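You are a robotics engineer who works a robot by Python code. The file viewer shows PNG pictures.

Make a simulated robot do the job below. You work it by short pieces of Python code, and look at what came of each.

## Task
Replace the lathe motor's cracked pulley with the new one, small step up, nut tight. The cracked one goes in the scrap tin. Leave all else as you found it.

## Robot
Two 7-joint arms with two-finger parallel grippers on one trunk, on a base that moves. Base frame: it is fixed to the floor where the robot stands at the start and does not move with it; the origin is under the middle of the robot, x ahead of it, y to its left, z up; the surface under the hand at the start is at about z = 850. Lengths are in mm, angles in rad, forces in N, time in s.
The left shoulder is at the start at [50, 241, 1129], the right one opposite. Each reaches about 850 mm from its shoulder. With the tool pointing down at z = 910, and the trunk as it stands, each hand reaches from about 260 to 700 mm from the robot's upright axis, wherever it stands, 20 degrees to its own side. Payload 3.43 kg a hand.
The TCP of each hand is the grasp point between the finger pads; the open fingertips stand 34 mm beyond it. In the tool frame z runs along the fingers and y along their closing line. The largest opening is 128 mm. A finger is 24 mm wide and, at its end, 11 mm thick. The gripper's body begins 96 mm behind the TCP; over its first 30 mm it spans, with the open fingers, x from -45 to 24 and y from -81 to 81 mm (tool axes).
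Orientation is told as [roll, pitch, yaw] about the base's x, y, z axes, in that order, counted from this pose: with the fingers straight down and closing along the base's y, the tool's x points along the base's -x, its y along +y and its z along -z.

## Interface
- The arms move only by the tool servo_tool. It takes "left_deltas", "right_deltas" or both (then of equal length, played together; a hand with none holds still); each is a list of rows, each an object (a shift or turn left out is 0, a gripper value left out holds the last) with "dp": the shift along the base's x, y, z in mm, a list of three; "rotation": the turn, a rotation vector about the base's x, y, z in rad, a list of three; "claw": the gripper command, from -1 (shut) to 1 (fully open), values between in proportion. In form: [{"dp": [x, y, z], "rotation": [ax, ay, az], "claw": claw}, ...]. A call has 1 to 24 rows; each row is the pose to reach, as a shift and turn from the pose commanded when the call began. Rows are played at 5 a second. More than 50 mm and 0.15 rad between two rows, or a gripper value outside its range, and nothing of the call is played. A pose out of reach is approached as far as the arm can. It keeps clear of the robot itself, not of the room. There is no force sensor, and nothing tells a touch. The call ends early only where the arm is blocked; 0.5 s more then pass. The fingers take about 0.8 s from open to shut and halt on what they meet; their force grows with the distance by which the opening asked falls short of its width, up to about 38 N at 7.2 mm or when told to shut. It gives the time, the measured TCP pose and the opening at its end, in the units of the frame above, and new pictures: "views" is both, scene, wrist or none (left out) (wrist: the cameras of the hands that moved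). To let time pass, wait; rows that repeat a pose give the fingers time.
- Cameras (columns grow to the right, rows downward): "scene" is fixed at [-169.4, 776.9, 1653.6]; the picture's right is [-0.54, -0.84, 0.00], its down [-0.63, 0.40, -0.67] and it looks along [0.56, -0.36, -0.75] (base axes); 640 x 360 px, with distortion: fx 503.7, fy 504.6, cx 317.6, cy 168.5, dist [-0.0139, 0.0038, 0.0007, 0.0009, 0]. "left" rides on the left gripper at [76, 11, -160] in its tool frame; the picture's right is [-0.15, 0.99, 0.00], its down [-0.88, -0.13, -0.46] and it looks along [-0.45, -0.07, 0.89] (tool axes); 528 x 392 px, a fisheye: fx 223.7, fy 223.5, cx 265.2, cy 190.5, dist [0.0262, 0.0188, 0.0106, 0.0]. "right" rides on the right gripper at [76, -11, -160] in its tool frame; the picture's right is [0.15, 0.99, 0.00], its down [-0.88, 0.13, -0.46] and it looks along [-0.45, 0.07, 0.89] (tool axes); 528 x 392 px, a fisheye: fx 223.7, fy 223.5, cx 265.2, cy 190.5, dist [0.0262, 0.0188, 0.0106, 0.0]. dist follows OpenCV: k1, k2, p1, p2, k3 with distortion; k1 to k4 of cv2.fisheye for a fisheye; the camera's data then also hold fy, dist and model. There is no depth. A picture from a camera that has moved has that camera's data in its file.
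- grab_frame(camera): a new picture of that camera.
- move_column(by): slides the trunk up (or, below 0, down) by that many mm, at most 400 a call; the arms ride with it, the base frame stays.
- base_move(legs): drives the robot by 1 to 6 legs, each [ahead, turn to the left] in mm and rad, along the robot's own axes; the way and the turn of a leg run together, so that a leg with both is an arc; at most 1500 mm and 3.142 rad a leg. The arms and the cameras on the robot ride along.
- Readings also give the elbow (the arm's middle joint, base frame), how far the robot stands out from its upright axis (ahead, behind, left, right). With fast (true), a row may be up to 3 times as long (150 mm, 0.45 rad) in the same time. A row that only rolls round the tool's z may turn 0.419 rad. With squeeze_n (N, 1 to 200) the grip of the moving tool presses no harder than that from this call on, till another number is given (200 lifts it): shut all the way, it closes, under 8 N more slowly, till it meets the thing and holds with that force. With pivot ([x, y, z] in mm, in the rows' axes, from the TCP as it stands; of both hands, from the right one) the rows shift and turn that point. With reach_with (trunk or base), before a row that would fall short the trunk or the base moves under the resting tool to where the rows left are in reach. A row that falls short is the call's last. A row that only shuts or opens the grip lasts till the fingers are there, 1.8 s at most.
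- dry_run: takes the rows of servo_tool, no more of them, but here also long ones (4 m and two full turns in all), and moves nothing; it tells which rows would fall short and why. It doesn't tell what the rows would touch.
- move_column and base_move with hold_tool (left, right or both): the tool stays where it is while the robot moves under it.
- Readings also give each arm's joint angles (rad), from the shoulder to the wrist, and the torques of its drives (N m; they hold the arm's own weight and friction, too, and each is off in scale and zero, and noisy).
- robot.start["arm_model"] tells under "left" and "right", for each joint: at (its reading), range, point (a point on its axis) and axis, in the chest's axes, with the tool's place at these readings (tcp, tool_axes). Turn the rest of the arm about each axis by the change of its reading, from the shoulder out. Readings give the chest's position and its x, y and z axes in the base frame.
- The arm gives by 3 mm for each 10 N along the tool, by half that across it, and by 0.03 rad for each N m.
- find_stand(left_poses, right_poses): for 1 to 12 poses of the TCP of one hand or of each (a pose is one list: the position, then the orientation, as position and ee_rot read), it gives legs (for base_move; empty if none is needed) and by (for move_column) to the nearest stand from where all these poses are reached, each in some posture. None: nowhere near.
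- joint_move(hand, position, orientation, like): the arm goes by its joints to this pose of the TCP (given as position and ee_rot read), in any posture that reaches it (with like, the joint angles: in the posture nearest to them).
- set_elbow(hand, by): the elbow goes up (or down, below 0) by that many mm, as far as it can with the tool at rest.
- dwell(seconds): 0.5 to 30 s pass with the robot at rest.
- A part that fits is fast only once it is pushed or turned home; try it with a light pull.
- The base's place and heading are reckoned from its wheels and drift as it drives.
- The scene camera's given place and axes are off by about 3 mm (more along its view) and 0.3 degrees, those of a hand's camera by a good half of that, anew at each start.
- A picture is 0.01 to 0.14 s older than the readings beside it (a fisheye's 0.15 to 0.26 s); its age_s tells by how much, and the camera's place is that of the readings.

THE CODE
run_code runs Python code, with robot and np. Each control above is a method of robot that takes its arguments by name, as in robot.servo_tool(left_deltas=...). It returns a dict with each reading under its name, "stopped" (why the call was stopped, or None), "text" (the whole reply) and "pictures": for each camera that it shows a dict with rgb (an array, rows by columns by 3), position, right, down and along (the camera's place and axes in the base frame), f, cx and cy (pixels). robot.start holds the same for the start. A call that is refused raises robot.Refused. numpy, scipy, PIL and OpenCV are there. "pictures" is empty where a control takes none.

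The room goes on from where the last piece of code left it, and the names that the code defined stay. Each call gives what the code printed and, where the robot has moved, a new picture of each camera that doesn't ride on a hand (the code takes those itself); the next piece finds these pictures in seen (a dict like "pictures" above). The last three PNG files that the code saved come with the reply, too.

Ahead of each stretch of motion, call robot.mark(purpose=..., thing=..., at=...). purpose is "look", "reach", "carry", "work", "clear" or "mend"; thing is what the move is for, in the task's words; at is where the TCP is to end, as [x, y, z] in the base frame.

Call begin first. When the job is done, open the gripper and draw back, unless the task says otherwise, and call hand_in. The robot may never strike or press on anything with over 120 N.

Request:
begin()

```text
The code runs in /workdir/runs/start0.
time_s: 0.0
left_position: [227.9, 295.3, 1216.6]
left_ee_rot: [0.001, -0.001, 0.001]
left_grip_width: 127.7
left_joint angles: [0.272, 2.283, 0.569, 1.963, -0.522, 1.908, -2.431]
left_joint torques: [2.7, 3.88, 1.88, -4.97, 0.01, 0.04, -0.01]
left_elbow: [9.2, 469.8, 1336.1]
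right_position: [299.5, 57.5, 1155.1]
right_ee_rot: [-0.001, 0.001, 0.0]
right_grip_width: 127.9
right_joint angles: [2.018, -0.026, -1.154, 1.518, -1.11, 1.957, -1.408]
right_joint torques: [10.41, 3.13, 4.8, -2.99, 0.06, -0.06, 0.02]
right_elbow: [329.4, -217.6, 1267.1]
trunk travel left (down, up): [-300.0, 101.0]
robot x, y, heading: [0.6, -1.7, 0.004]
stands out: [390.0, 280.0, 544.0, 298.0]
chest position: [0.2, 0.4, 1128.6]
chest axes: [[1.0, 0.0, 0.0], [0.0, 1.0, 0.0], [0.0, 0.0, 1.0]]
at 0 s; pictures: scene
```

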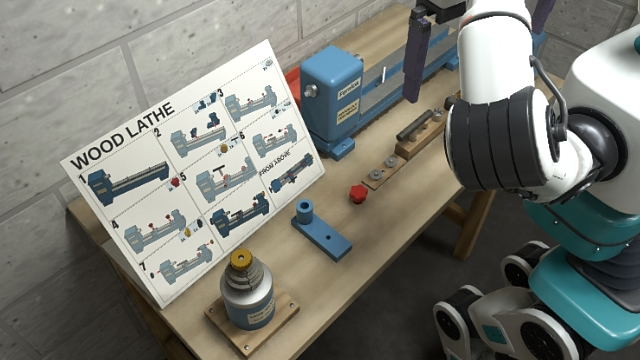

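```python
from PIL import Image
import cv2, json
print({k:(v if k not in('pictures',) else list(v.keys())) for k,v in robot.start.items()})
P={}
for c in ['scene','left','right']:
    r=robot.grab_frame(camera=c)
    p=r['pictures'][c]; P[c]=p
    print(c,{k:v for k,v in p.items() if k!='rgb'})
    im=Image.fromarray(p['rgb']); im=im.resize((im.width*2,im.height*2),Image.LANCZOS); im.save(f'{c}0.png')
```

```text
{'stopped': None, 'text': 'time_s: 0.0\nleft_position: [227.9, 295.3, 1216.6]\nleft_ee_rot: [0.001, -0.001, 0.001]\nleft_grip_width: 127.7\nleft_joint angles: [0.272, 2.283, 0.569, 1.963, -0.522, 1.908, -2.431]\nleft_joint torques: [2.7, 3.88, 1.88, -4.97, 0.01, 0.04, -0.01]\nleft_elbow: [9.2, 469.8, 1336.1]\nright_position: [299.5, 57.5, 1155.1]\nright_ee_rot: [-0.001, 0.001, 0.0]\nright_grip_width: 127.9\nright_joint angles: [2.018, -0.026, -1.154, 1.518, -1.11, 1.957, -1.408]\nright_joint torques: [10.41, 3.13, 4.8, -2.99, 0.06, -0.06, 0.02]\nright_elbow: [329.4, -217.6, 1267.1]\ntrunk travel left (down, up): [-300.0, 101.0]\nrobot x, y, heading: [0.6, -1.7, 0.004]\nstands out: [390.0, 280.0, 544.0, 298.0]\nchest position: [0.2, 0.4, 1128.6]\nchest axes: [[1.0, 0.0, 0.0], [0.0, 1.0, 0.0], [0.0, 0.0, 1.0]]', 'time_s': 0.0, 'left_position': [227.9, 295.3, 1216.6], 'left_ee_rot': [0.001, -0.001, 0.001], 'left_grip_width': 127.7, 'left_joint angles': [0.272, 2.283, 0.569, 1.963, -0.522, 1.908, -2.431], 'left_joint torques': [2.7, 3.88, 1.88, -4.97, 0.01, 0.04, -0.01], 'left_elbow': [9.2, 469.8, 1336.1], 'right_position': [299.5, 57.5, 1155.1], 'right_ee_rot': [-0.001, 0.001, 0.0], 'right_grip_width': 127.9, 'right_joint angles': [2.018, -0.026, -1.154, 1.518, -1.11, 1.957, -1.408], 'right_joint torques': [10.41, 3.13, 4.8, -2.99, 0.06, -0.06, 0.02], 'right_elbow':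 [329.4, -217.6, 1267.1], 'trunk travel left (down, up)': [-300.0, 101.0], 'robot x, y, heading': [0.6, -1.7, 0.004], 'stands out': [390.0, 280.0, 544.0, 298.0], 'chest position': [0.2, 0.4, 1128.6], 'chest axes': [[1.0, 0.0, 0.0], [0.0, 1.0, 0.0], [0.0, 0.0, 1.0]], 'pictures': ['scene', 'right', 'left'], 'arm_model': {'left': {'at': [0.2714, 2.28219, 0.56863, 1.96332, -0.52203, 1.90799, -2.43212], 'range': [[-1.15192, 2.96706], [-0.40143, 2.56563], [-2.56563, 2.56563], [0.03491, 2.51327], [-2.86234, 2.86234], [-2.00713, 2.00713], [-3.00197, 3.00197]], 'point': [[50.0, 176.8, 0.0], [50.0, 241.2, 0.0], [33.7, 311.6, 58.5], [9.8, 468.9, 207.4], [80.7, 421.2, 255.5], [226.7, 295.9, 323.1], [226.7, 295.8, 268.1]], 'axis': [[0.0, -1.0, 0.0], [0.9634, 0.0, 0.2681], [0.1751, -0.7574, -0.629], [0.6899, 0.5502, -0.4705], [-0.716, 0.6146, -0.3312], [0.6514, 0.7588, -0.0001], [-0.0002, 0.0002, 1.0]], 'slides': [False, False, False, False, False, False, False], 'tcp': [226.8, 295.8, 87.1], 'tool_axes': [[-1.0, -0.0001, -0.0002], [-0.0001, 1.0, -0.0002], [0.0002, -0.0002, -1.0]]}, 'right': {'at': [2.01708, -0.02635, -1.15296, 1.51896, -1.10951, 1.95721, -1.40831], 'range': [[-1.15192, 2.96706], [-0.40143, 2.56563], [-2.56563, 2.56563], [0.03491, 2.51327], [-2.86234, 2.86234], [-2.00713, 2.00713], [-3.00197, 3.00197]], 'point': [[50.0, -176.7, 0.0], [50.0, -241.1, 0.0], [133.9, -238.7, 40.1], [325.6, -214.7, 140.8], [329.5, -127.4, 185.3], [298.9, 59.0, 262.4], [298.9, 59.0, 207.4]], 'axis': [[0.0, -1.0, 0.0], [0.4315, 0.0, -0.9021], [0.9018, 0.0263, 0.4314], [-0.3848, -0.4056, 0.8291], [-0.1498, 0.9138, 0.3776], [-0.9868, -0.1617, -0.0002], [0.0, 0.0008, -1.0]], 'slides': [False, False, False, False, False, False, False], 'tcp': [298.9, 59.2, 26.4], 'tool_axes': [[-1.0, 0.0001, 0.0],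 [0.0001, 1.0, 0.0008], [0.0, 0.0008, -1.0]]}}}
scene {'position': array([-169.4,  776.9, 1653.6]), 'right': array([-0.5404, -0.8414,  0.    ]), 'down': array([-0.6284,  0.4036, -0.665 ]), 'along': array([ 0.5596, -0.3594, -0.7468]), 'f': 503.7, 'cx': 317.6, 'cy': 168.5, 'fy': 504.6, 'dist': array([-0.0139,  0.0038,  0.0007,  0.0009,  0.    ]), 'model': 'radial', 'age_s': 0.024}
left {'position': array([ 151.1,  306.8, 1375.5]), 'right': array([ 1.467e-01,  9.891e-01, -6.000e-04]), 'down': array([ 0.8802, -0.1303,  0.4564]), 'along': array([ 0.4514, -0.0675, -0.8898]), 'f': 223.7, 'cx': 265.2, 'cy': 190.5, 'fy': 223.5, 'dist': array([0.0262, 0.0188, 0.0106, 0.    ]), 'model': 'fisheye', 'age_s': 0.218}
right {'position': array([ 222.8,   46.9, 1315.9]), 'right': array([-0.146 ,  0.9892,  0.0013]), 'down': array([0.8806, 0.1294, 0.4559]), 'along': array([ 0.4508,  0.0677, -0.8901]), 'f': 223.7, 'cx': 265.2, 'cy': 190.5, 'fy': 223.5, 'dist': array([0.0262, 0.0188, 0.0106, 0.    ]), 'model': 'fisheye', 'age_s': 0.164}
at 0 s; pictures: scene0.png, left0.png, right0.png
```

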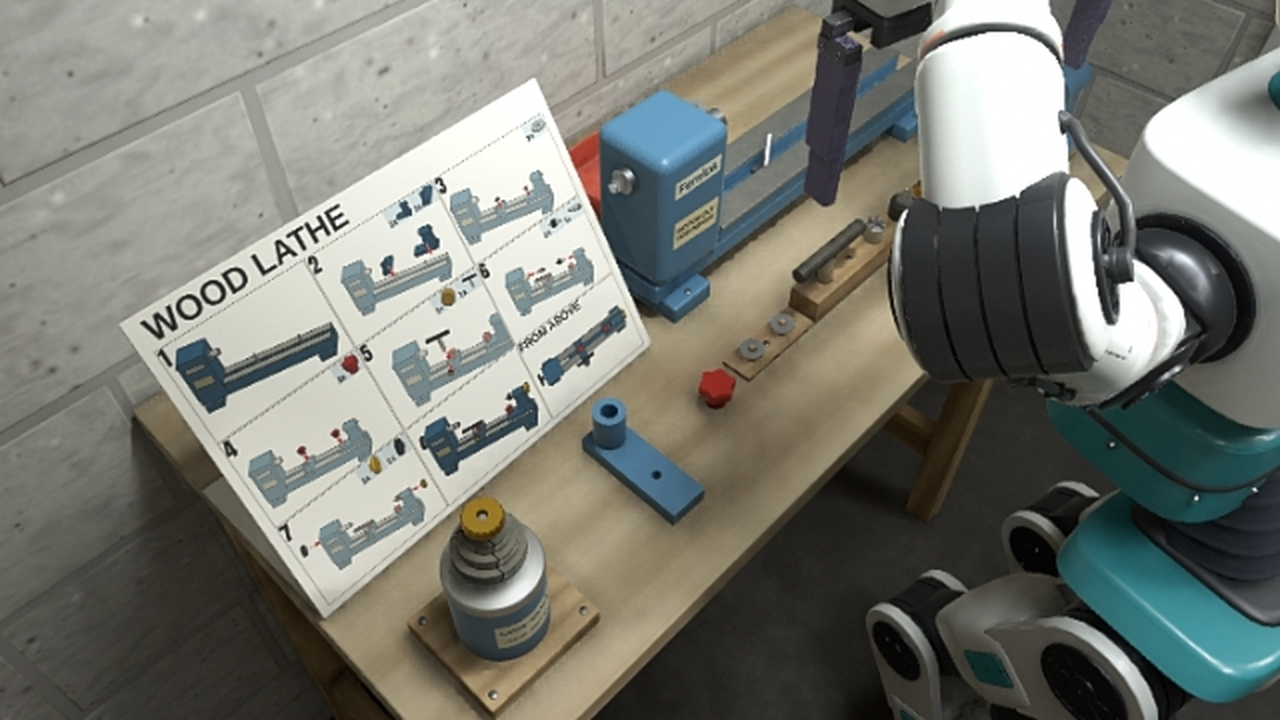

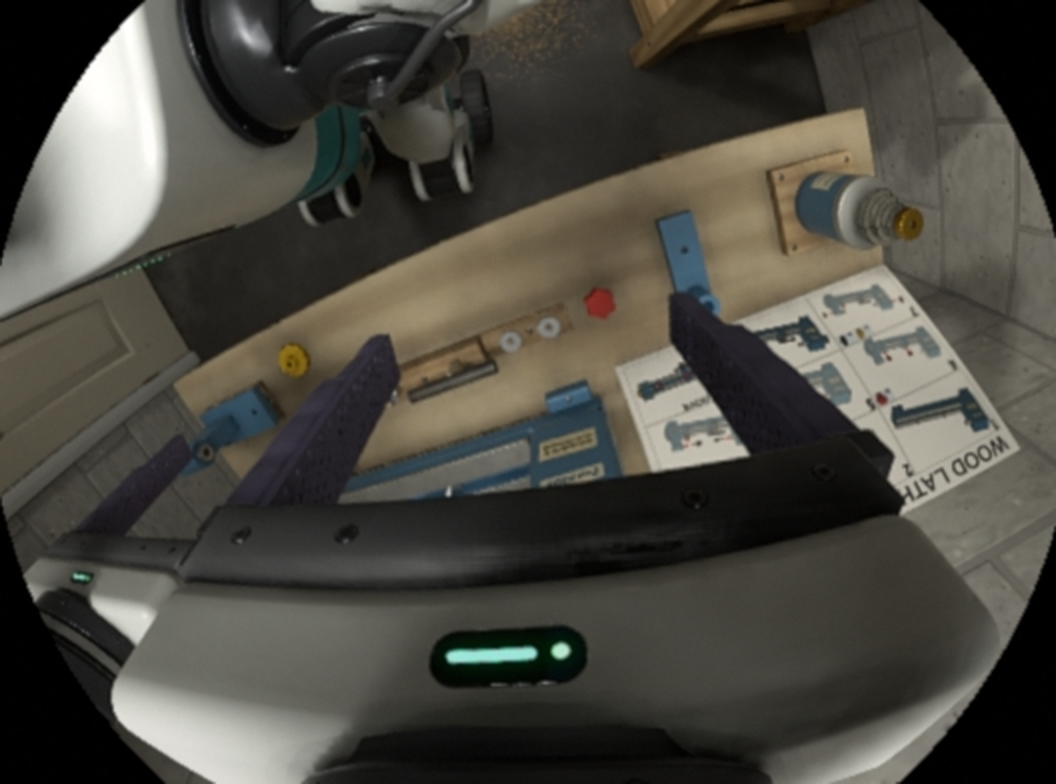

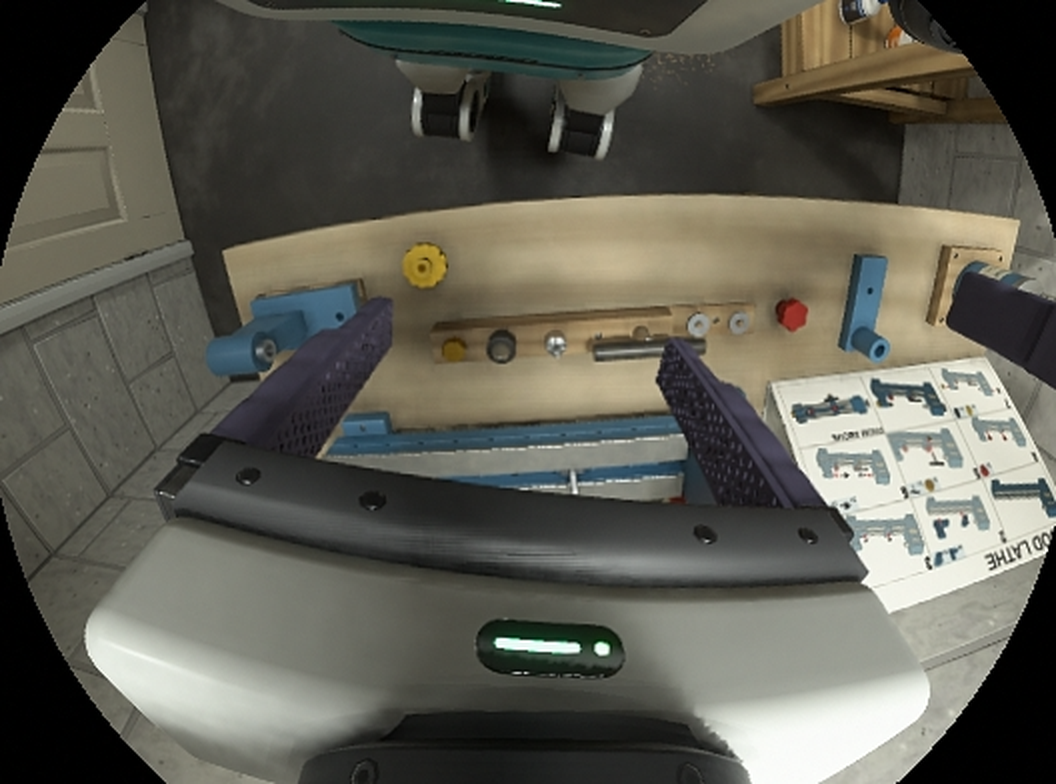

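```python
def crop(p,box,s,name):
    rgb=p['rgb'] if isinstance(p,dict) else p
    im=Image.fromarray(rgb).crop(box); im=im.resize((int(im.width*s),int(im.height*s)),Image.BICUBIC); im.save(name)
crop(P['scene'],(190,230,320,360),7,'a.png')
crop(P['scene'],(260,0,480,150),5,'b.png')
crop(P['right'],(360,0,528,110),6,'c.png')
```

```text
at 0 s; pictures: a.png, b.png, c.png
```

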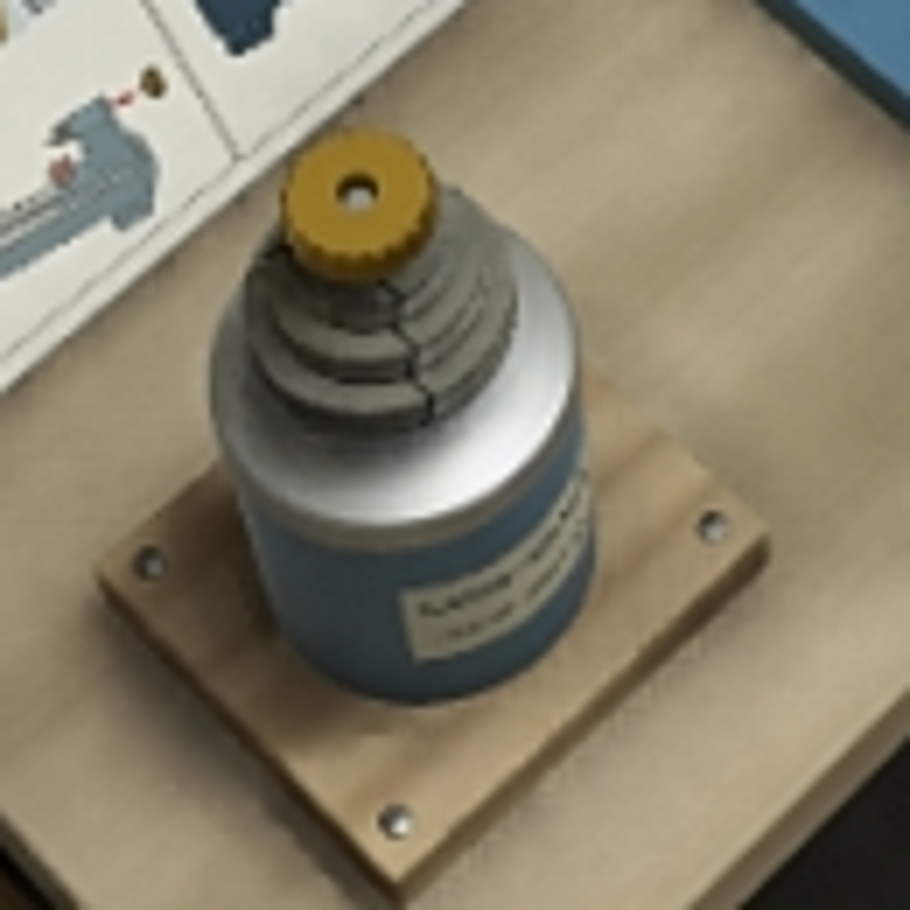

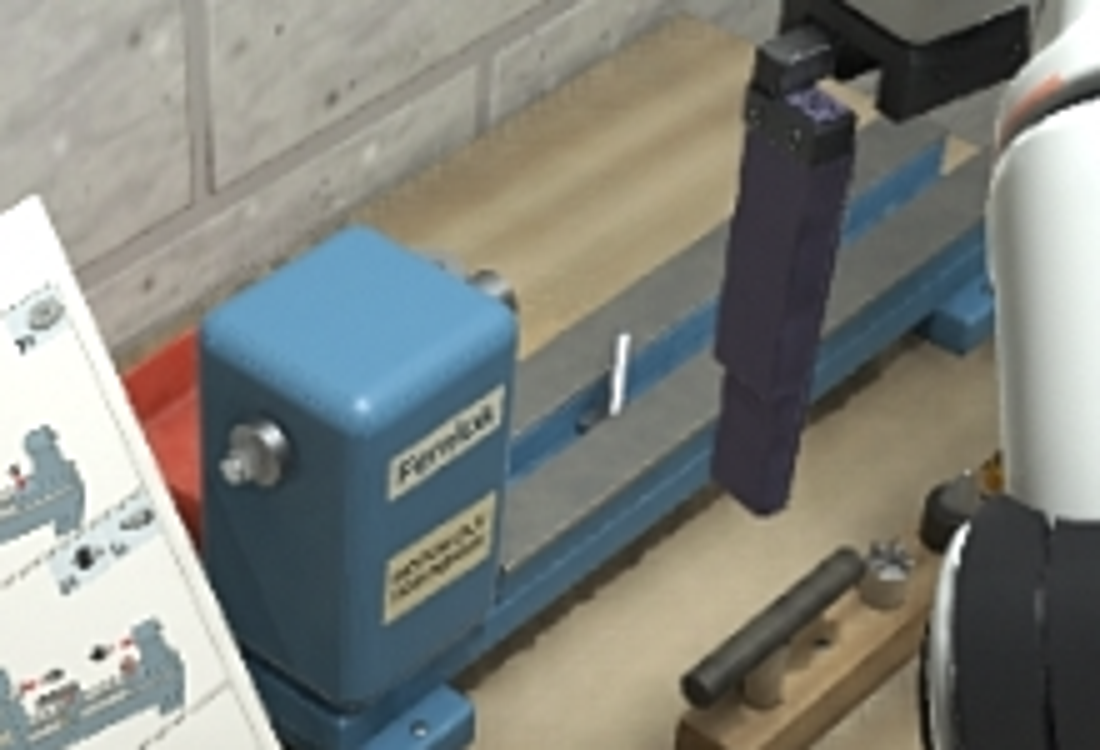

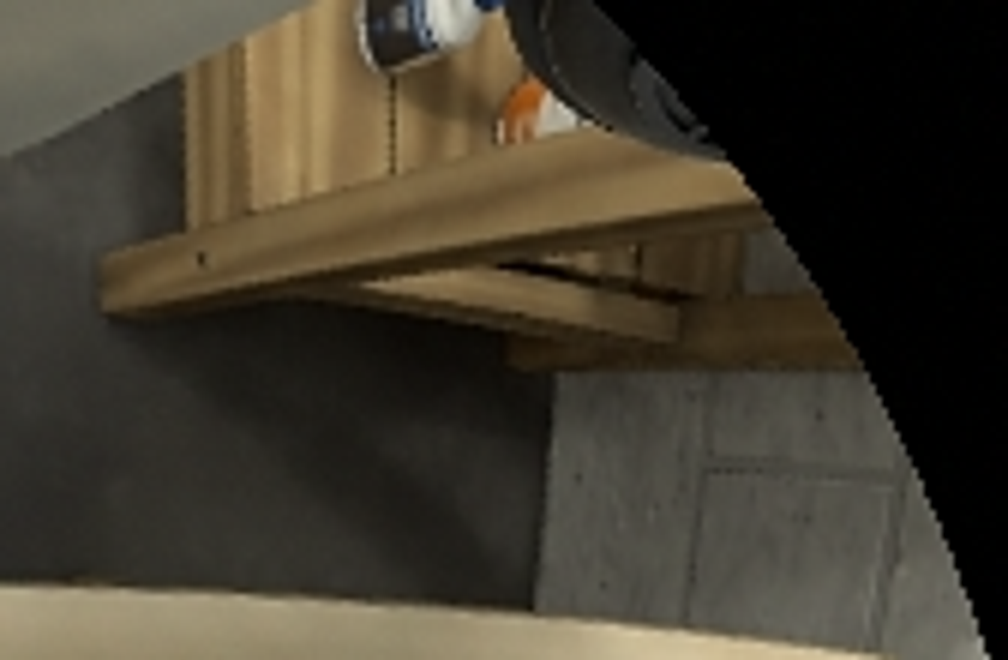

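```python
from scipy.spatial.transform import Rotation as Rot
def Kof(p): return np.array([[p['f'],0,p['cx']],[0,p['fy'],p['cy']],[0,0,1.]])
def Rof(p):
    R=np.stack([p['right'],p['down'],p['along']],1); u,s,v=np.linalg.svd(R); return u@v
def ray(p,uv):
    pts=np.array(uv,float).reshape(-1,1,2)
    if p['model']=='fisheye': n=cv2.fisheye.undistortPoints(pts,Kof(p),np.array(p['dist'],float))
    else: n=cv2.undistortPoints(pts,Kof(p),np.array(p['dist'],float))
    n=n.reshape(-1,2); d=np.c_[n,np.ones(len(n))]@Rof(p).T; d/=np.linalg.norm(d,axis=1)[:,None]
    return d[0] if np.ndim(uv)==1 else d
def onz(p,uv,z):
    d=ray(p,uv); o=np.array(p['position'],float)
    t=(z-o[2])/d[...,2]; return o+d*np.expand_dims(t,-1) if np.ndim(uv)>1 else o+d*t
def proj(p,X):
    X=np.array(X,float); one=X.ndim==1
    c=(X.reshape(-1,3)-p['position'])@Rof(p)
    if p['model']=='fisheye':
        r=np.hypot(c[:,0],c[:,1]); th=np.arctan2(r,c[:,2]); k=p['dist']
        td=th*(1+k[0]*th**2+k[1]*th**4+k[2]*th**6+k[3]*th**8)
        u=np.c_[p['cx']+p['f']*td*c[:,0]/np.maximum(r,1e-9),p['cy']+p['fy']*td*c[:,1]/np.maximum(r,1e-9)]
    else:
        u=cv2.projectPoints(c.reshape(-1,1,3),np.zeros(3),np.zeros(3),Kof(p),np.array(p['dist'],float))[0].reshape(-1,2)
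    return u[0] if one else u
def tri(obs):
    A=np.zeros((3,3));b=np.zeros(3)
    for p,uv in obs:
        d=ray(p,uv);M=np.eye(3)-np.outer(d,d);A+=M;b+=M@p['position']
    X=np.linalg.solve(A,b)
    return X,[np.round(proj(p,X)-uv,1) for p,uv in obs]
np.set_printoptions(precision=1,suppress=True)
S,L,R_=P['scene'],P['left'],P['right']
print('nut',tri([(S,(190+357/7-.5,230+192/7-.5)),(L,(912/2-.5,224/2-.5))]))
print('red knob',tri([(S,(358,192)),(L,(300,151)),(R_,(396.5,157))]))
print('washer',tri([(S,(376,174.5)),(L,(274,163.5)),(R_,(370,161.5))]))
for n,uv in dict(c1=(204,311),c2=(247,353),c3=(299.5,307),posterBL=(162,308),posterBR=(325,172),front1=(300,355),front2=(462,188),backL=(67,205),backR=(397,3)).items(): print(n,onz(S,uv,850))
print('red',onz(S,(290,72),890),onz(S,(299,66),890))
print('poster TR',tri([(S,(267.5,39)),(R_,(445,304))]))
print('poster TL',tri([(S,(60,161)),(L,(509,224))]))
print('head',onz(S,(332,47),1030))
crop(P['left'],(370,50,490,150),8,'a.png')
```

```text
nut (array([ 216.2,  660.6, 1026. ]), [array([0.5, 0.5]), array([0.3, 0.5])])
red knob (array([316.8, 366.6, 873.4]), [array([1. , 0.5]), array([0.8, 0.8]), array([-0.2, -0.1])])
washer (array([341.2, 303.3, 866.7]), [array([ 0.8, -0.5]), array([1.4, 0.4]), array([-0.7, -0.7])])
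c1 [263.8 729.6 850. ]
c2 [159.6 701.2 850. ]
c3 [182.  588.2 850. ]
posterBL [307.8 788.2 850. ]
posterBR [415.9 382.3 850. ]
front1 [110.7 630.8 850. ]
front2 [226.2 168.3 850. ]
backL [623.2 868.3 850. ]
backR [ 866.4 -173.7  850. ]
red [705.2 295.6 890. ] [713.8 264.6 890. ]
poster TR (array([ 513. ,  441.4, 1138.6]), [array([1.1, 3.6]), array([0.2, 3.3])])
poster TL (array([ 451.4,  826. , 1113.1]), [array([0.1, 0.2]), array([0. , 0.1])])
head [ 570.2  265.8 1030. ]
at 0 s; pictures: a.png
```

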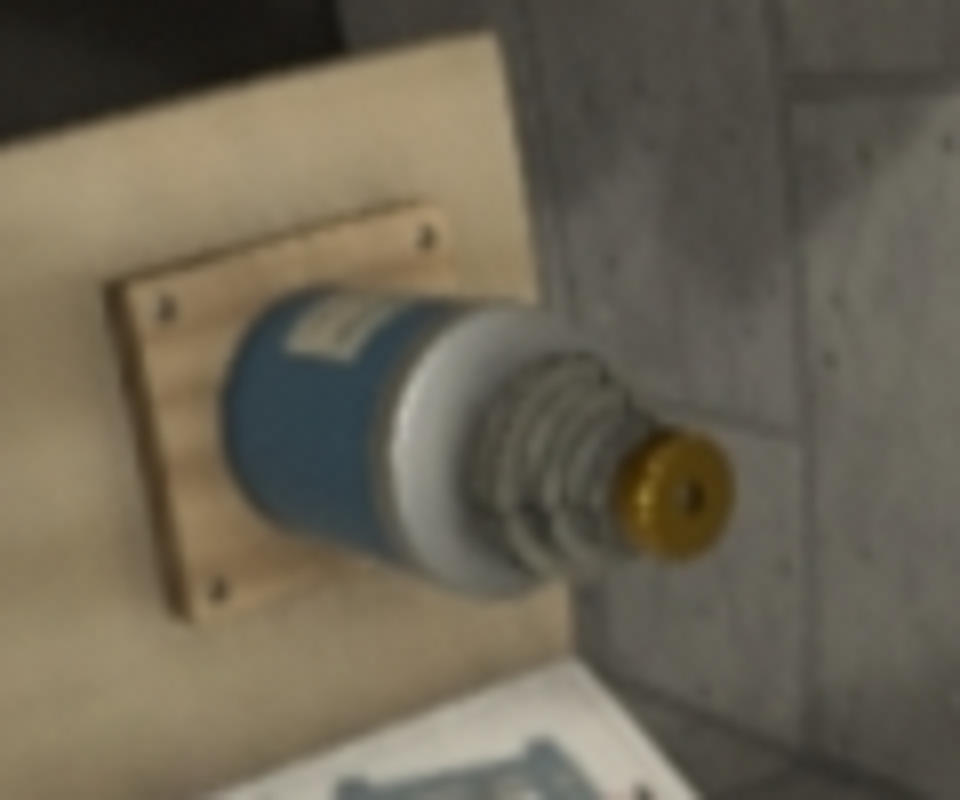

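```python
print('wall/floor',onz(L,(412,55),0),onz(L,(405,20),0),onz(R_,(452,62),0),onz(R_,(450,98),0))
print('shelf leg',onz(L,(319,32),0),onz(R_,(377,51),0),onz(R_,(446,60),0))
print('wheel',onz(S,(450,330),100),onz(S,(515,270),100))
AM=robot.start['arm_model']
def fk(hand,q,chest=None):
    m=AM[hand]; T=np.eye(4); pts=[]
    for i in range(7):
        a=np.array(m['axis'][i]);a=a/np.linalg.norm(a);p=np.array(m['point'][i])
        Ri=Rot.from_rotvec(a*(q[i]-m['at'][i])).as_matrix();Ti=np.eye(4);Ti[:3,:3]=Ri;Ti[:3,3]=p-Ri@p
        pts.append(T[:3,:3]@p+T[:3,3]);T=T@Ti
    return T[:3,:3]@np.array(m['tcp'])+T[:3,3], T[:3,:3]@np.array(m['tool_axes']).T, np.array(pts)
print(robot.dry_run(right_deltas=[{'dp':[280,0,50]}])['text'])
for yaw in [0,0.8,1.57,3.0,-0.8]:
    print(yaw,robot.dry_run(left_deltas=[{'dp':[-12,365,-110],'rotation':[0,0,yaw]}])['text'])
```

```text
wall/floor [  17.7 1279.9    0. ] [-207.4 1241.2    0. ] [-241.8 1235.6    0. ] [  -5.3 1302.7    0. ]
shelf leg [-125.3  661.5    0. ] [-115.7  661.1    0. ] [-235.4 1179.8    0. ]
wheel [180.4  46.3 100. ] [ 220.5 -296.1  100. ]
right hand would fall short: row 1 (row 1: the arm would meet the robot's body; short by 106.0 mm and 0.0 rad; no clear posture reaches the last pose from here; it does with the base 200.0 mm ahead and 0.0 to the left; with reach_with the robot looks for a place from which the rows are in reach)
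0 left hand would fall short: row 1 (row 1: joint 6, 7 at its end (1 is at the shoulder); short by 176.0 mm and 0.0 rad; another posture of the arm reaches the last pose; with reach_with the robot looks for a place from which the rows are in reach)
0.8 every row is in reach
1.57 every row is in reach
3.0 every row is in reach
-0.8 left hand would fall short: row 1 (row 1: joint 6, 7 at its end (1 is at the shoulder); short by 257.0 mm and 0.541 rad; another posture of the arm reaches the last pose; with reach_with the robot looks for a place from which the rows are in reach)
at 0 s; pictures: scene
```

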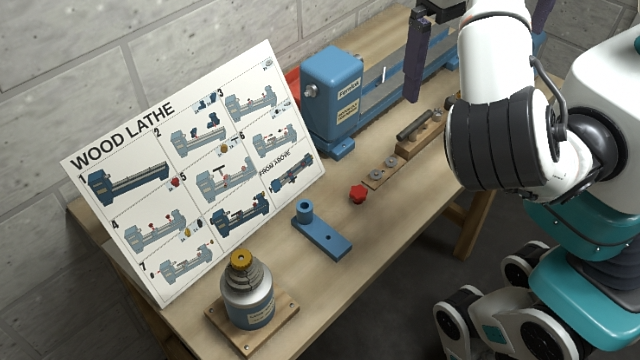

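```python
R0=np.diag([-1.,1,-1])
def toolR(rpy): return Rot.from_euler('xyz',rpy).as_matrix()@R0
def campose(hand,pos,rpy):
    Rt=toolR(rpy); p0=P[hand]; st=robot.start
    Rs=toolR(st[hand+'_ee_rot']); ps=np.array(st[hand+'_position'])
    q=dict(p0); M=Rt@Rs.T
    q['position']=np.array(pos)+M@(p0['position']-ps)
    for k in('right','down','along'): q[k]=M@p0[k]
    return q
ed=np.array([0.970,0.243,0]); es=np.array([-0.243,0.970,0])
def T(d,s,z): return ed*d+es*s+np.array([0,0,z])
targets=[T(760,130,860),T(760,300,860),T(760,600,860),T(760,-100,860),T(760,-350,860)]
for pos,rpy in [([500,0,1200],[0,-0.2,0.2]),([520,30,1200],[0,-0.3,0.25]),([480,-20,1180],[0,-0.15,0.25]),([560,0,1220],[0,-0.4,0.25]),([600,0,1220],[0,-0.5,0.25])]:
    rv=Rot.from_euler('xyz',rpy).as_rotvec()
    t=robot.dry_run(right_deltas=[{'dp':list(np.array(pos)-robot.start['right_position']),'rotation':list(rv)}])['text']
    c=campose('right',pos,rpy)
    print(pos,rpy,t[:150],'\n  cam',c['position'],proj(c,targets).tolist())
```

```text
[500, 0, 1200] [0, -0.2, 0.2] every row is in reach 
  cam [ 397.   -31.9 1342.2] [[344.7137391253941, 197.74865068336481], [392.732037537848, 202.28565839910038], [455.21150594346716, 208.1984615285911], [266.1292364624525, 190.3386317209848], [178.56871612833305, 182.10459139062516]]
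[520, 30, 1200] [0, -0.3, 0.25] every row is in reach 
  cam [ 405.5  -10.3 1330.8] [[336.74963715513746, 177.71256790351927], [386.1955714944852, 186.0416191464037], [449.56225550052534, 197.68467807835205], [255.6205919740147, 165.59477752336696], [166.46296056721783, 154.49810154531474]]
[480, -20, 1180] [0, -0.15, 0.25] every row is in reach 
  cam [ 385.8  -55.2 1327.4] [[341.3654278393615, 219.07844634165275], [388.1200494327642, 223.90228121167758], [448.53504241548444, 229.43783780493072], [263.88446950800295, 209.9391404804398], [175.7677438050975, 197.76943241034513]]
[560, 0, 1220] [0, -0.4, 0.25] every row is in reach 
  cam [ 433.4  -43.4 1338.1] [[354.4383698998583, 152.52275539270752], [401.7268810067751, 162.9492098520612], [461.61597197015493, 178.10928795922155], [274.4108289792301, 138.2447435065384], [182.07193668890642, 127.01026099995597]]
[600, 0, 1220] [0, -0.5, 0.25] every row is in reach 
  cam [ 462.7  -46.2 1324.2] [[366.86405958573584, 128.62023935945874], [414.8421283498223, 141.74657527387797], [474.28685587212436, 160.96134039796573], [283.4268275211144, 111.27652133762072], [184.99826090742596, 99.64548202167276]]
at 0 s; pictures: scene
```

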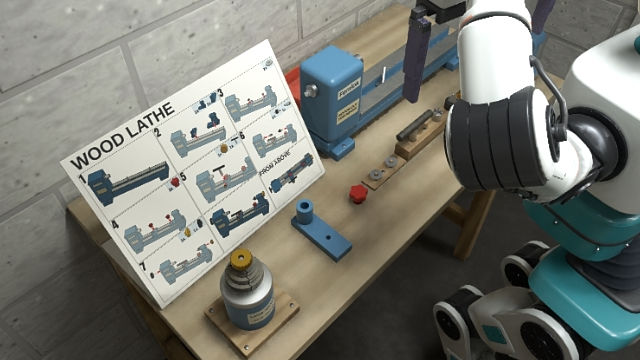

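```python
from scipy.spatial.transform import Slerp
CMD={h:{'p':np.array(robot.start[h+'_position'],float),'R':Rot.from_euler('xyz',[0,0,0]),'g':1.0} for h in('left','right')}
def claw(w): return float(np.clip(w/128*2-1,-1,1))
def E(rpy): return rpy if isinstance(rpy,Rot) else Rot.from_euler('xyz',rpy)
def path(h,wps,n=None,step=42,astep=0.13,ease=True):
    # wps: list of (pos, rpy|Rot|None, claw|None); returns list of absolute (p,R,g)
    ps=[CMD[h]['p']];Rs=[CMD[h]['R']];gs=[CMD[h]['g']]
    for w in wps:
        ps.append(np.array(w[0],float));Rs.append(Rs[-1] if w[1] is None else E(w[1]));gs.append(gs[-1] if len(w)<3 or w[2] is None else w[2])
    c=[max(np.linalg.norm(ps[i+1]-ps[i])/step,(Rs[i+1]*Rs[i].inv()).magnitude()/astep,1e-3) for i in range(len(wps))]
    cum=np.r_[0,np.cumsum(c)];tot=cum[-1]
    if n is None: n=int(np.ceil(tot))+(2 if ease and tot>1 else 0)
    w=np.ones(n)
    if ease and n>=3: w[0]=0.55;w[-1]=0.4
    if ease and n>=6: w[-2]=0.75
    u=np.cumsum(w)/w.sum()*tot; u[-1]=tot
    sl=Slerp(cum,Rot.concatenate(Rs))
    return [(np.array([np.interp(x,cum,[p[k] for p in ps]) for k in range(3)]),sl(min(x,tot)),float(np.interp(x,cum,gs))) for x in u]
def rows(h,pl): return [{'dp':[float(v) for v in p-CMD[h]['p']],'rotation':[float(v) for v in (R*CMD[h]['R'].inv()).as_rotvec()],'claw':g} for p,R,g in pl]
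LAST=None
def show(r,hands=('left',)):
    for h in hands: print(h,'pos',r[h+'_position'],'rot',r[h+'_ee_rot'],'w',r[h+'_grip_width'],'\n   q',r[h+'_joint angles'],'tq',r[h+'_joint torques'],'elb',r[h+'_elbow'],'\n   cmd',CMD[h]['p'],np.round(CMD[h]['R'].as_euler('xyz'),3).tolist())
    print('t',r['time_s'],'stopped',r['stopped'],'chest',r['chest position'])
def play(left=None,right=None,quiet=False,**kw):
    global LAST
    pl={h:v for h,v in(('left',left),('right',right)) if v}
    n=max(len(v) for v in pl.values())
    for h in pl: pl[h]=pl[h]+[pl[h][-1]]*(n-len(pl[h]))
    for i in range(0,n,24):
        r=robot.servo_tool(**{h+'_deltas':rows(h,v[i:i+24]) for h,v in pl.items()},**kw)
        for h,v in pl.items():
            p,R,g=v[i:i+24][-1];CMD[h].update(p=p,R=R,g=g)
        LAST=r
        if r['stopped']: print('STOPPED',r['text']);break
    if not quiet: show(r,pl.keys())
    return r
def dry(left=None,right=None):
    pl={h:v for h,v in(('left',left),('right',right)) if v}
    return robot.dry_run(**{h+'_deltas':rows(h,v[-24:] if len(v)<=24 else [v[int(i)] for i in np.linspace(0,len(v)-1,24)]) for h,v in pl.items()})['text']
def snap(c,name=None,s=2):
    p=robot.grab_frame(camera=c)['pictures'][c]
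    if name: crop(p,(0,0,p['rgb'].shape[1],p['rgb'].shape[0]),s,name)
    return p
pl=path('left',[([216,660,1115],[0,0,0.8],claw(90))])
pr=path('right',[([560,0,1220],[0,-0.4,0.25])],n=len(pl))
t=dry(pl,pr);print(len(pl),t)
if 'every row' in t:
    robot.mark(purpose='reach',thing='nut on the lathe motor (right hand looks for the new pulley and scrap tin)',at=[216,660,1115])
    play(pl,pr)
    L1=snap('left','l.png');R1=snap('right','r.png')
```

```text
12 every row is in reach
left pos [215.8, 661.3, 1112.3] rot [-0.002, -0.003, 0.798] w 93.9 
   q [0.628, 2.149, -0.553, 1.346, -1.147, 1.808, -2.845] tq [1.34, 7.64, 3.82, -2.24, -0.08, 0.0, 0.02] elb [-33.6, 505.9, 1267.3] 
   cmd [ 216.  660. 1115.] [0.0, 0.0, 0.8]
right pos [558.7, 1.4, 1218.6] rot [0.002, -0.4, 0.248] w 127.9 
   q [2.182, 0.045, -1.525, 0.908, -1.367, 1.676, -2.484] tq [13.66, 3.5, 3.88, -2.7, -0.21, -0.31, 0.05] elb [305.5, -233.3, 1303.8] 
   cmd [ 560.    0. 1220.] [0.0, -0.4, 0.25]
t 3.4 stopped None chest [0.2, 0.4, 1128.3]
at 3 s; pictures: scene, l.png, r.png
```

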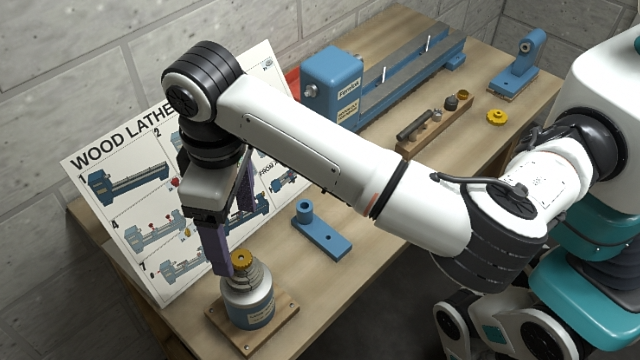

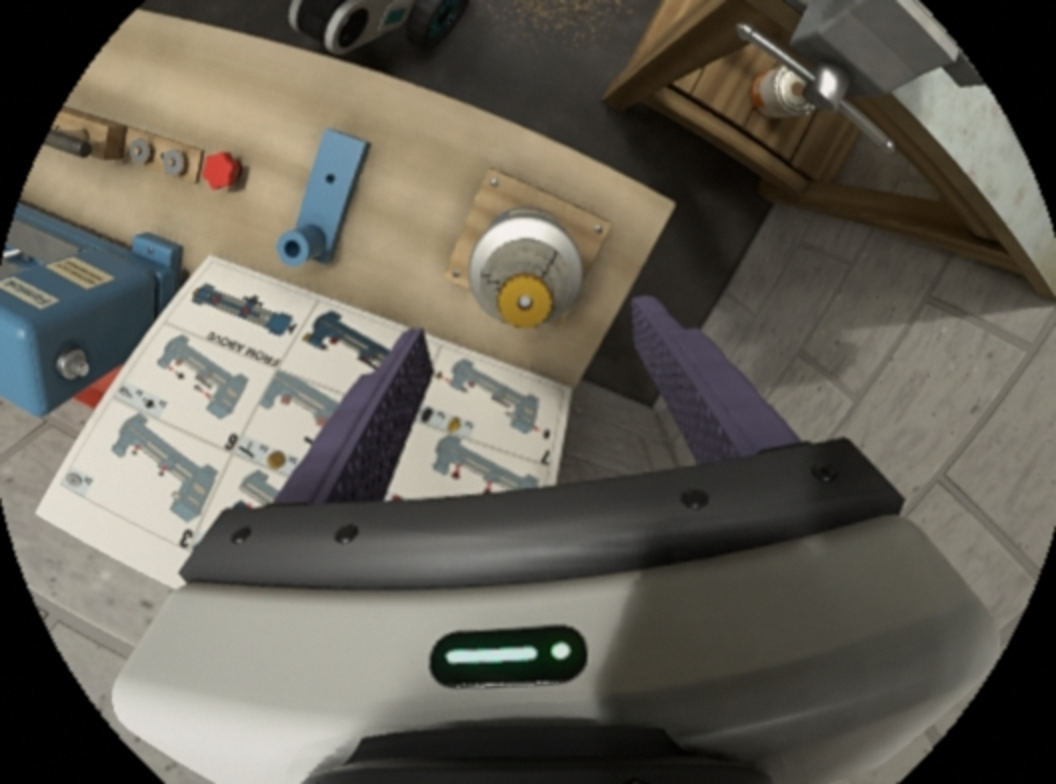

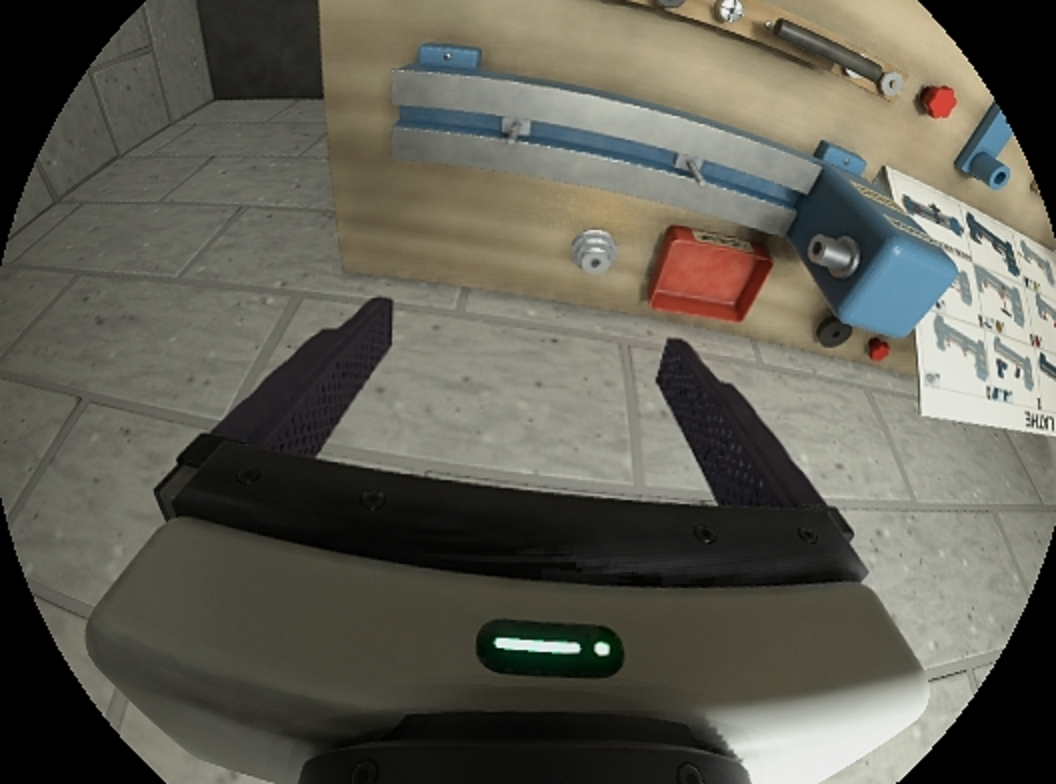

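```python
S1=seen['scene']
crop(R1,(270,95,400,175),9,'a.png')
crop(L1,(215,80,315,180),10,'b.png')
crop(S1,(205,235,285,315),12,'c.png')
for z in (850,890): print(z,onz(R1,(297,125),z))
for uv in [(336,112),(386,127),(371,160),(325,153)]: print(onz(R1,uv,885))
```

```text
850 [707.8 127.8 850. ]
890 [685.5 113.9 890. ]
[615.2 179.7 885. ]
[587.  316.9 885. ]
[693.  355.5 885. ]
[733.1 223.3 885. ]
at 3 s; pictures: a.png, b.png, c.png
```

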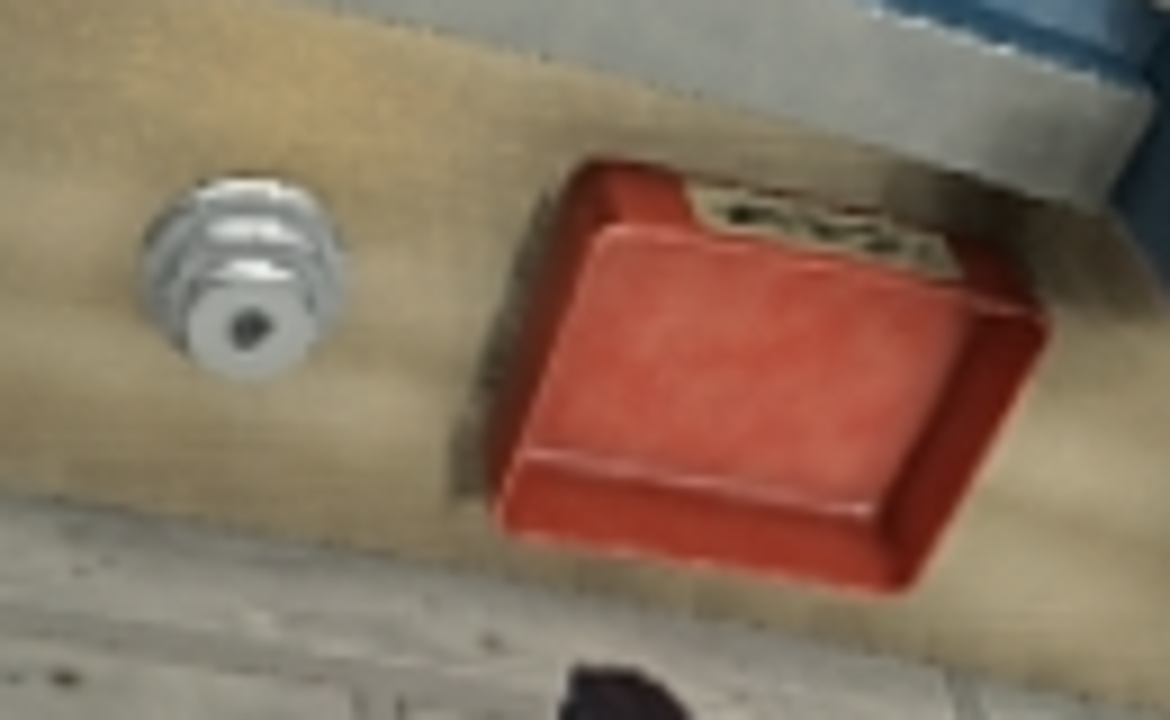

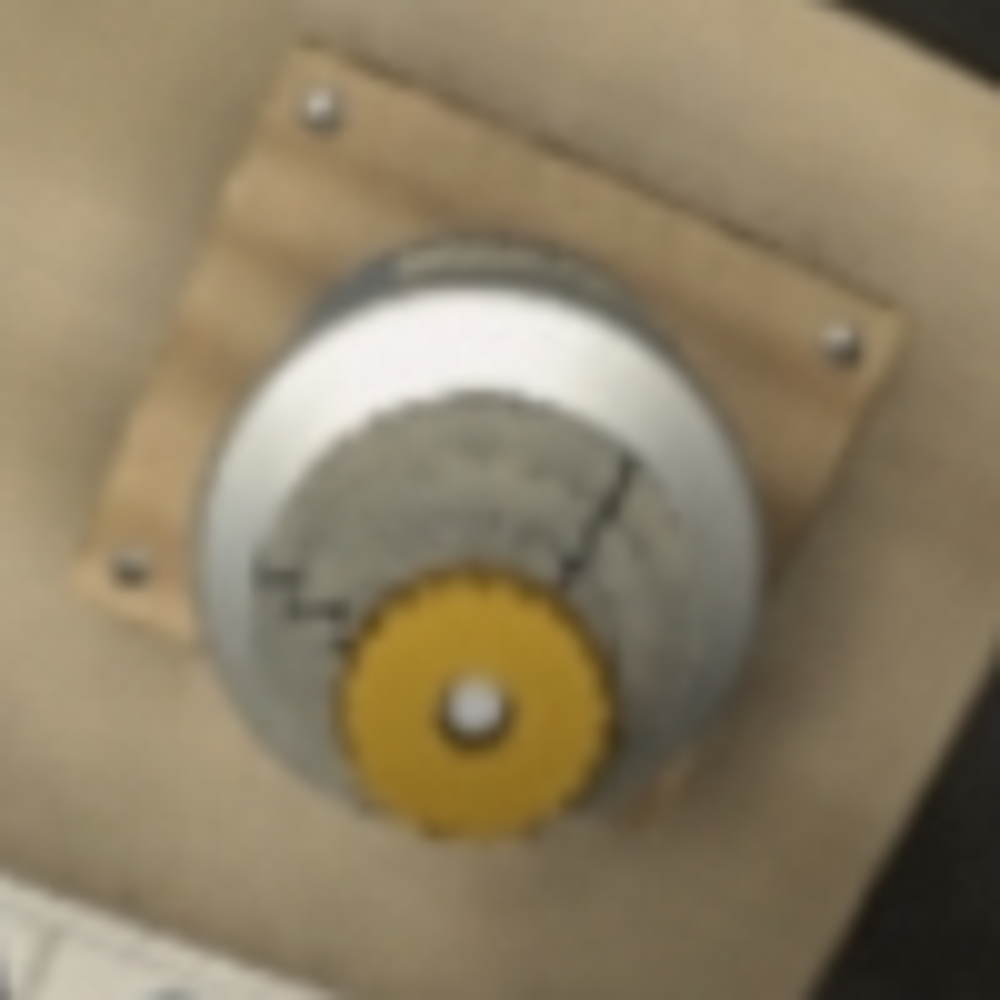

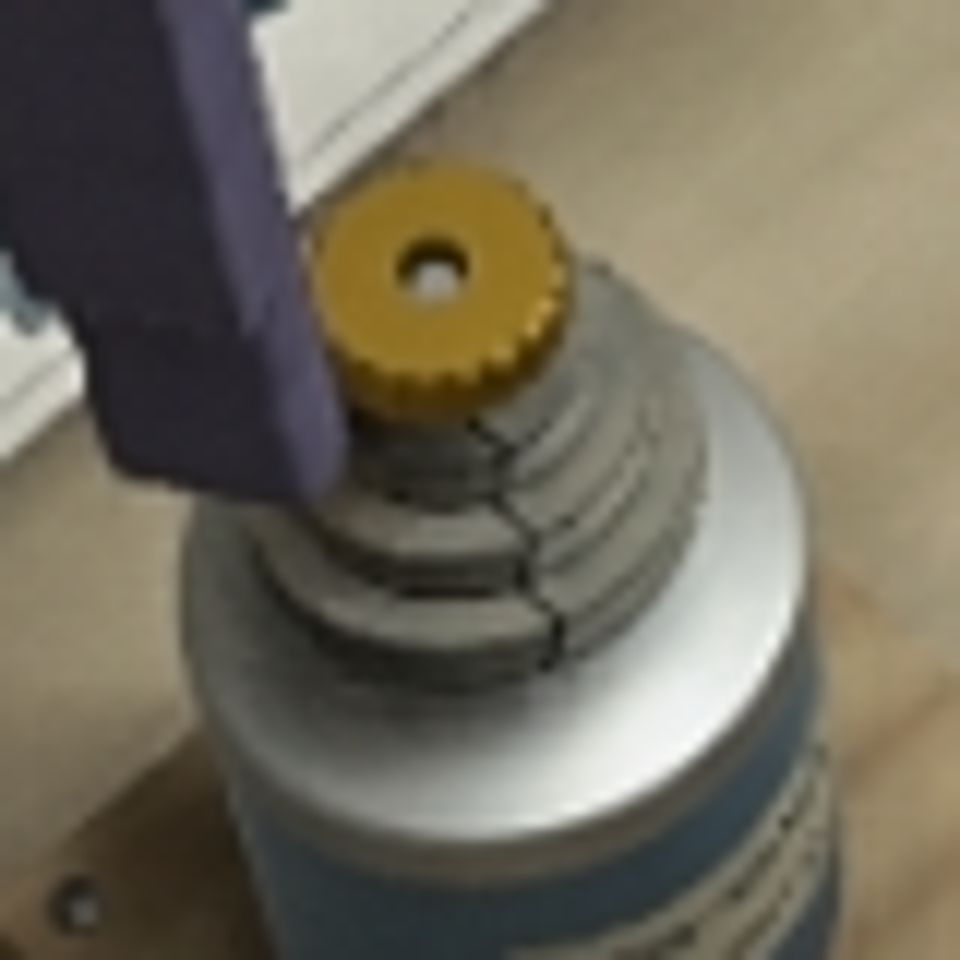

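```python
def cp(box,s,x,y): return (box[0]+x/s-.5,box[1]+y/s-.5)
o=[(S1,cp((205,235),12,433,267)),(L1,cp((215,80),10,476,712)),(L,cp((370,50),8,689,497))]
print(tri(o),tri(o[:2]),tri(o[1:]))
def avg(c,n=8):
    ps=[robot.grab_frame(camera=c)['pictures'][c] for _ in range(n)]
    p=dict(ps[-1]);p['rgb']=np.clip(np.mean([q['rgb'].astype(float) for q in ps],0)+.5,0,255).astype(np.uint8);return p
from PIL import ImageDraw
def circ(c,r,n=72): 
    a=np.linspace(0,2*np.pi,n+1);return np.array(c,float)+np.c_[r*np.cos(a),r*np.sin(a),0*a]
def over(p,box,s,curves,name,gain=1.0):
    im=Image.fromarray(np.clip(p['rgb']*float(gain),0,255).astype(np.uint8)).crop(box);im=im.resize((int(im.width*s),int(im.height*s)),Image.BICUBIC);d=ImageDraw.Draw(im)
    cols=['red','cyan','lime','magenta','blue','orange','white']
    for i,c in enumerate(curves):
        u=(proj(p,np.atleast_2d(c))+.5-np.array(box[:2]))*s
        if len(u)==1: d.ellipse([u[0,0]-3,u[0,1]-3,u[0,0]+3,u[0,1]+3],fill=cols[i%7])
        else: d.line([tuple(x) for x in u],fill=cols[i%7],width=1)
    im.save(name)
S1=avg('scene');L1=avg('left');R1=avg('right')
X=tri(o)[0]
cs=[circ(X,16),circ(X-[0,0,10],16),circ(X,4),circ([X[0],X[1],X[2]-45],30),circ([X[0],X[1],X[2]-66],42)]
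over(S1,(205,235,285,315),12,cs,'a.png',1.3);over(L1,(225,95,300,175),12,cs,'b.png');over(L,(410,75,475,135),14,cs,'c.png',1.6)
# screws on the board
print(tri([(S,cp((190,230),7,712,525)),(L1,cp((215,80),10,320,108)),(L,cp((370,50),8,166,308))]))
print(tri([(S,cp((190,230),7,396,822)),(L1,cp((215,80),10,840,343)),(L,cp((370,50),8,427,238))]))
print(tri([(S,cp((190,230),7,149,563)),(L,cp((370,50),8,427,238))]))
print(robot.dwell.__doc__)
```

```text
(array([ 215.7,  659.4, 1026.7]), [array([1.3, 0.3]), array([0.5, 1.4]), array([-0. ,  0.2])]) (array([ 216.3,  659.4, 1025.7]), [array([1.2, 0.4]), array([0.2, 1.6])]) (array([ 214.6,  657.7, 1028.4]), [array([-0.2,  0.3]), array([-0. , -0.2])])
(array([182.7, 599.5, 870.8]), [array([ 2. , -0.2]), array([1.1, 1.3]), array([0.1, 0.3])])
(array([160.4, 697.4, 868.1]), [array([ 1.6, -0.1]), array([0.7, 1.3]), array([-0.2,  0. ])])
(array([191.9, 704.2, 900.9]), [array([21.5, 14.3]), array([10. , 13.8])])
None
at 3 s; pictures: a.png, b.png, c.png
```

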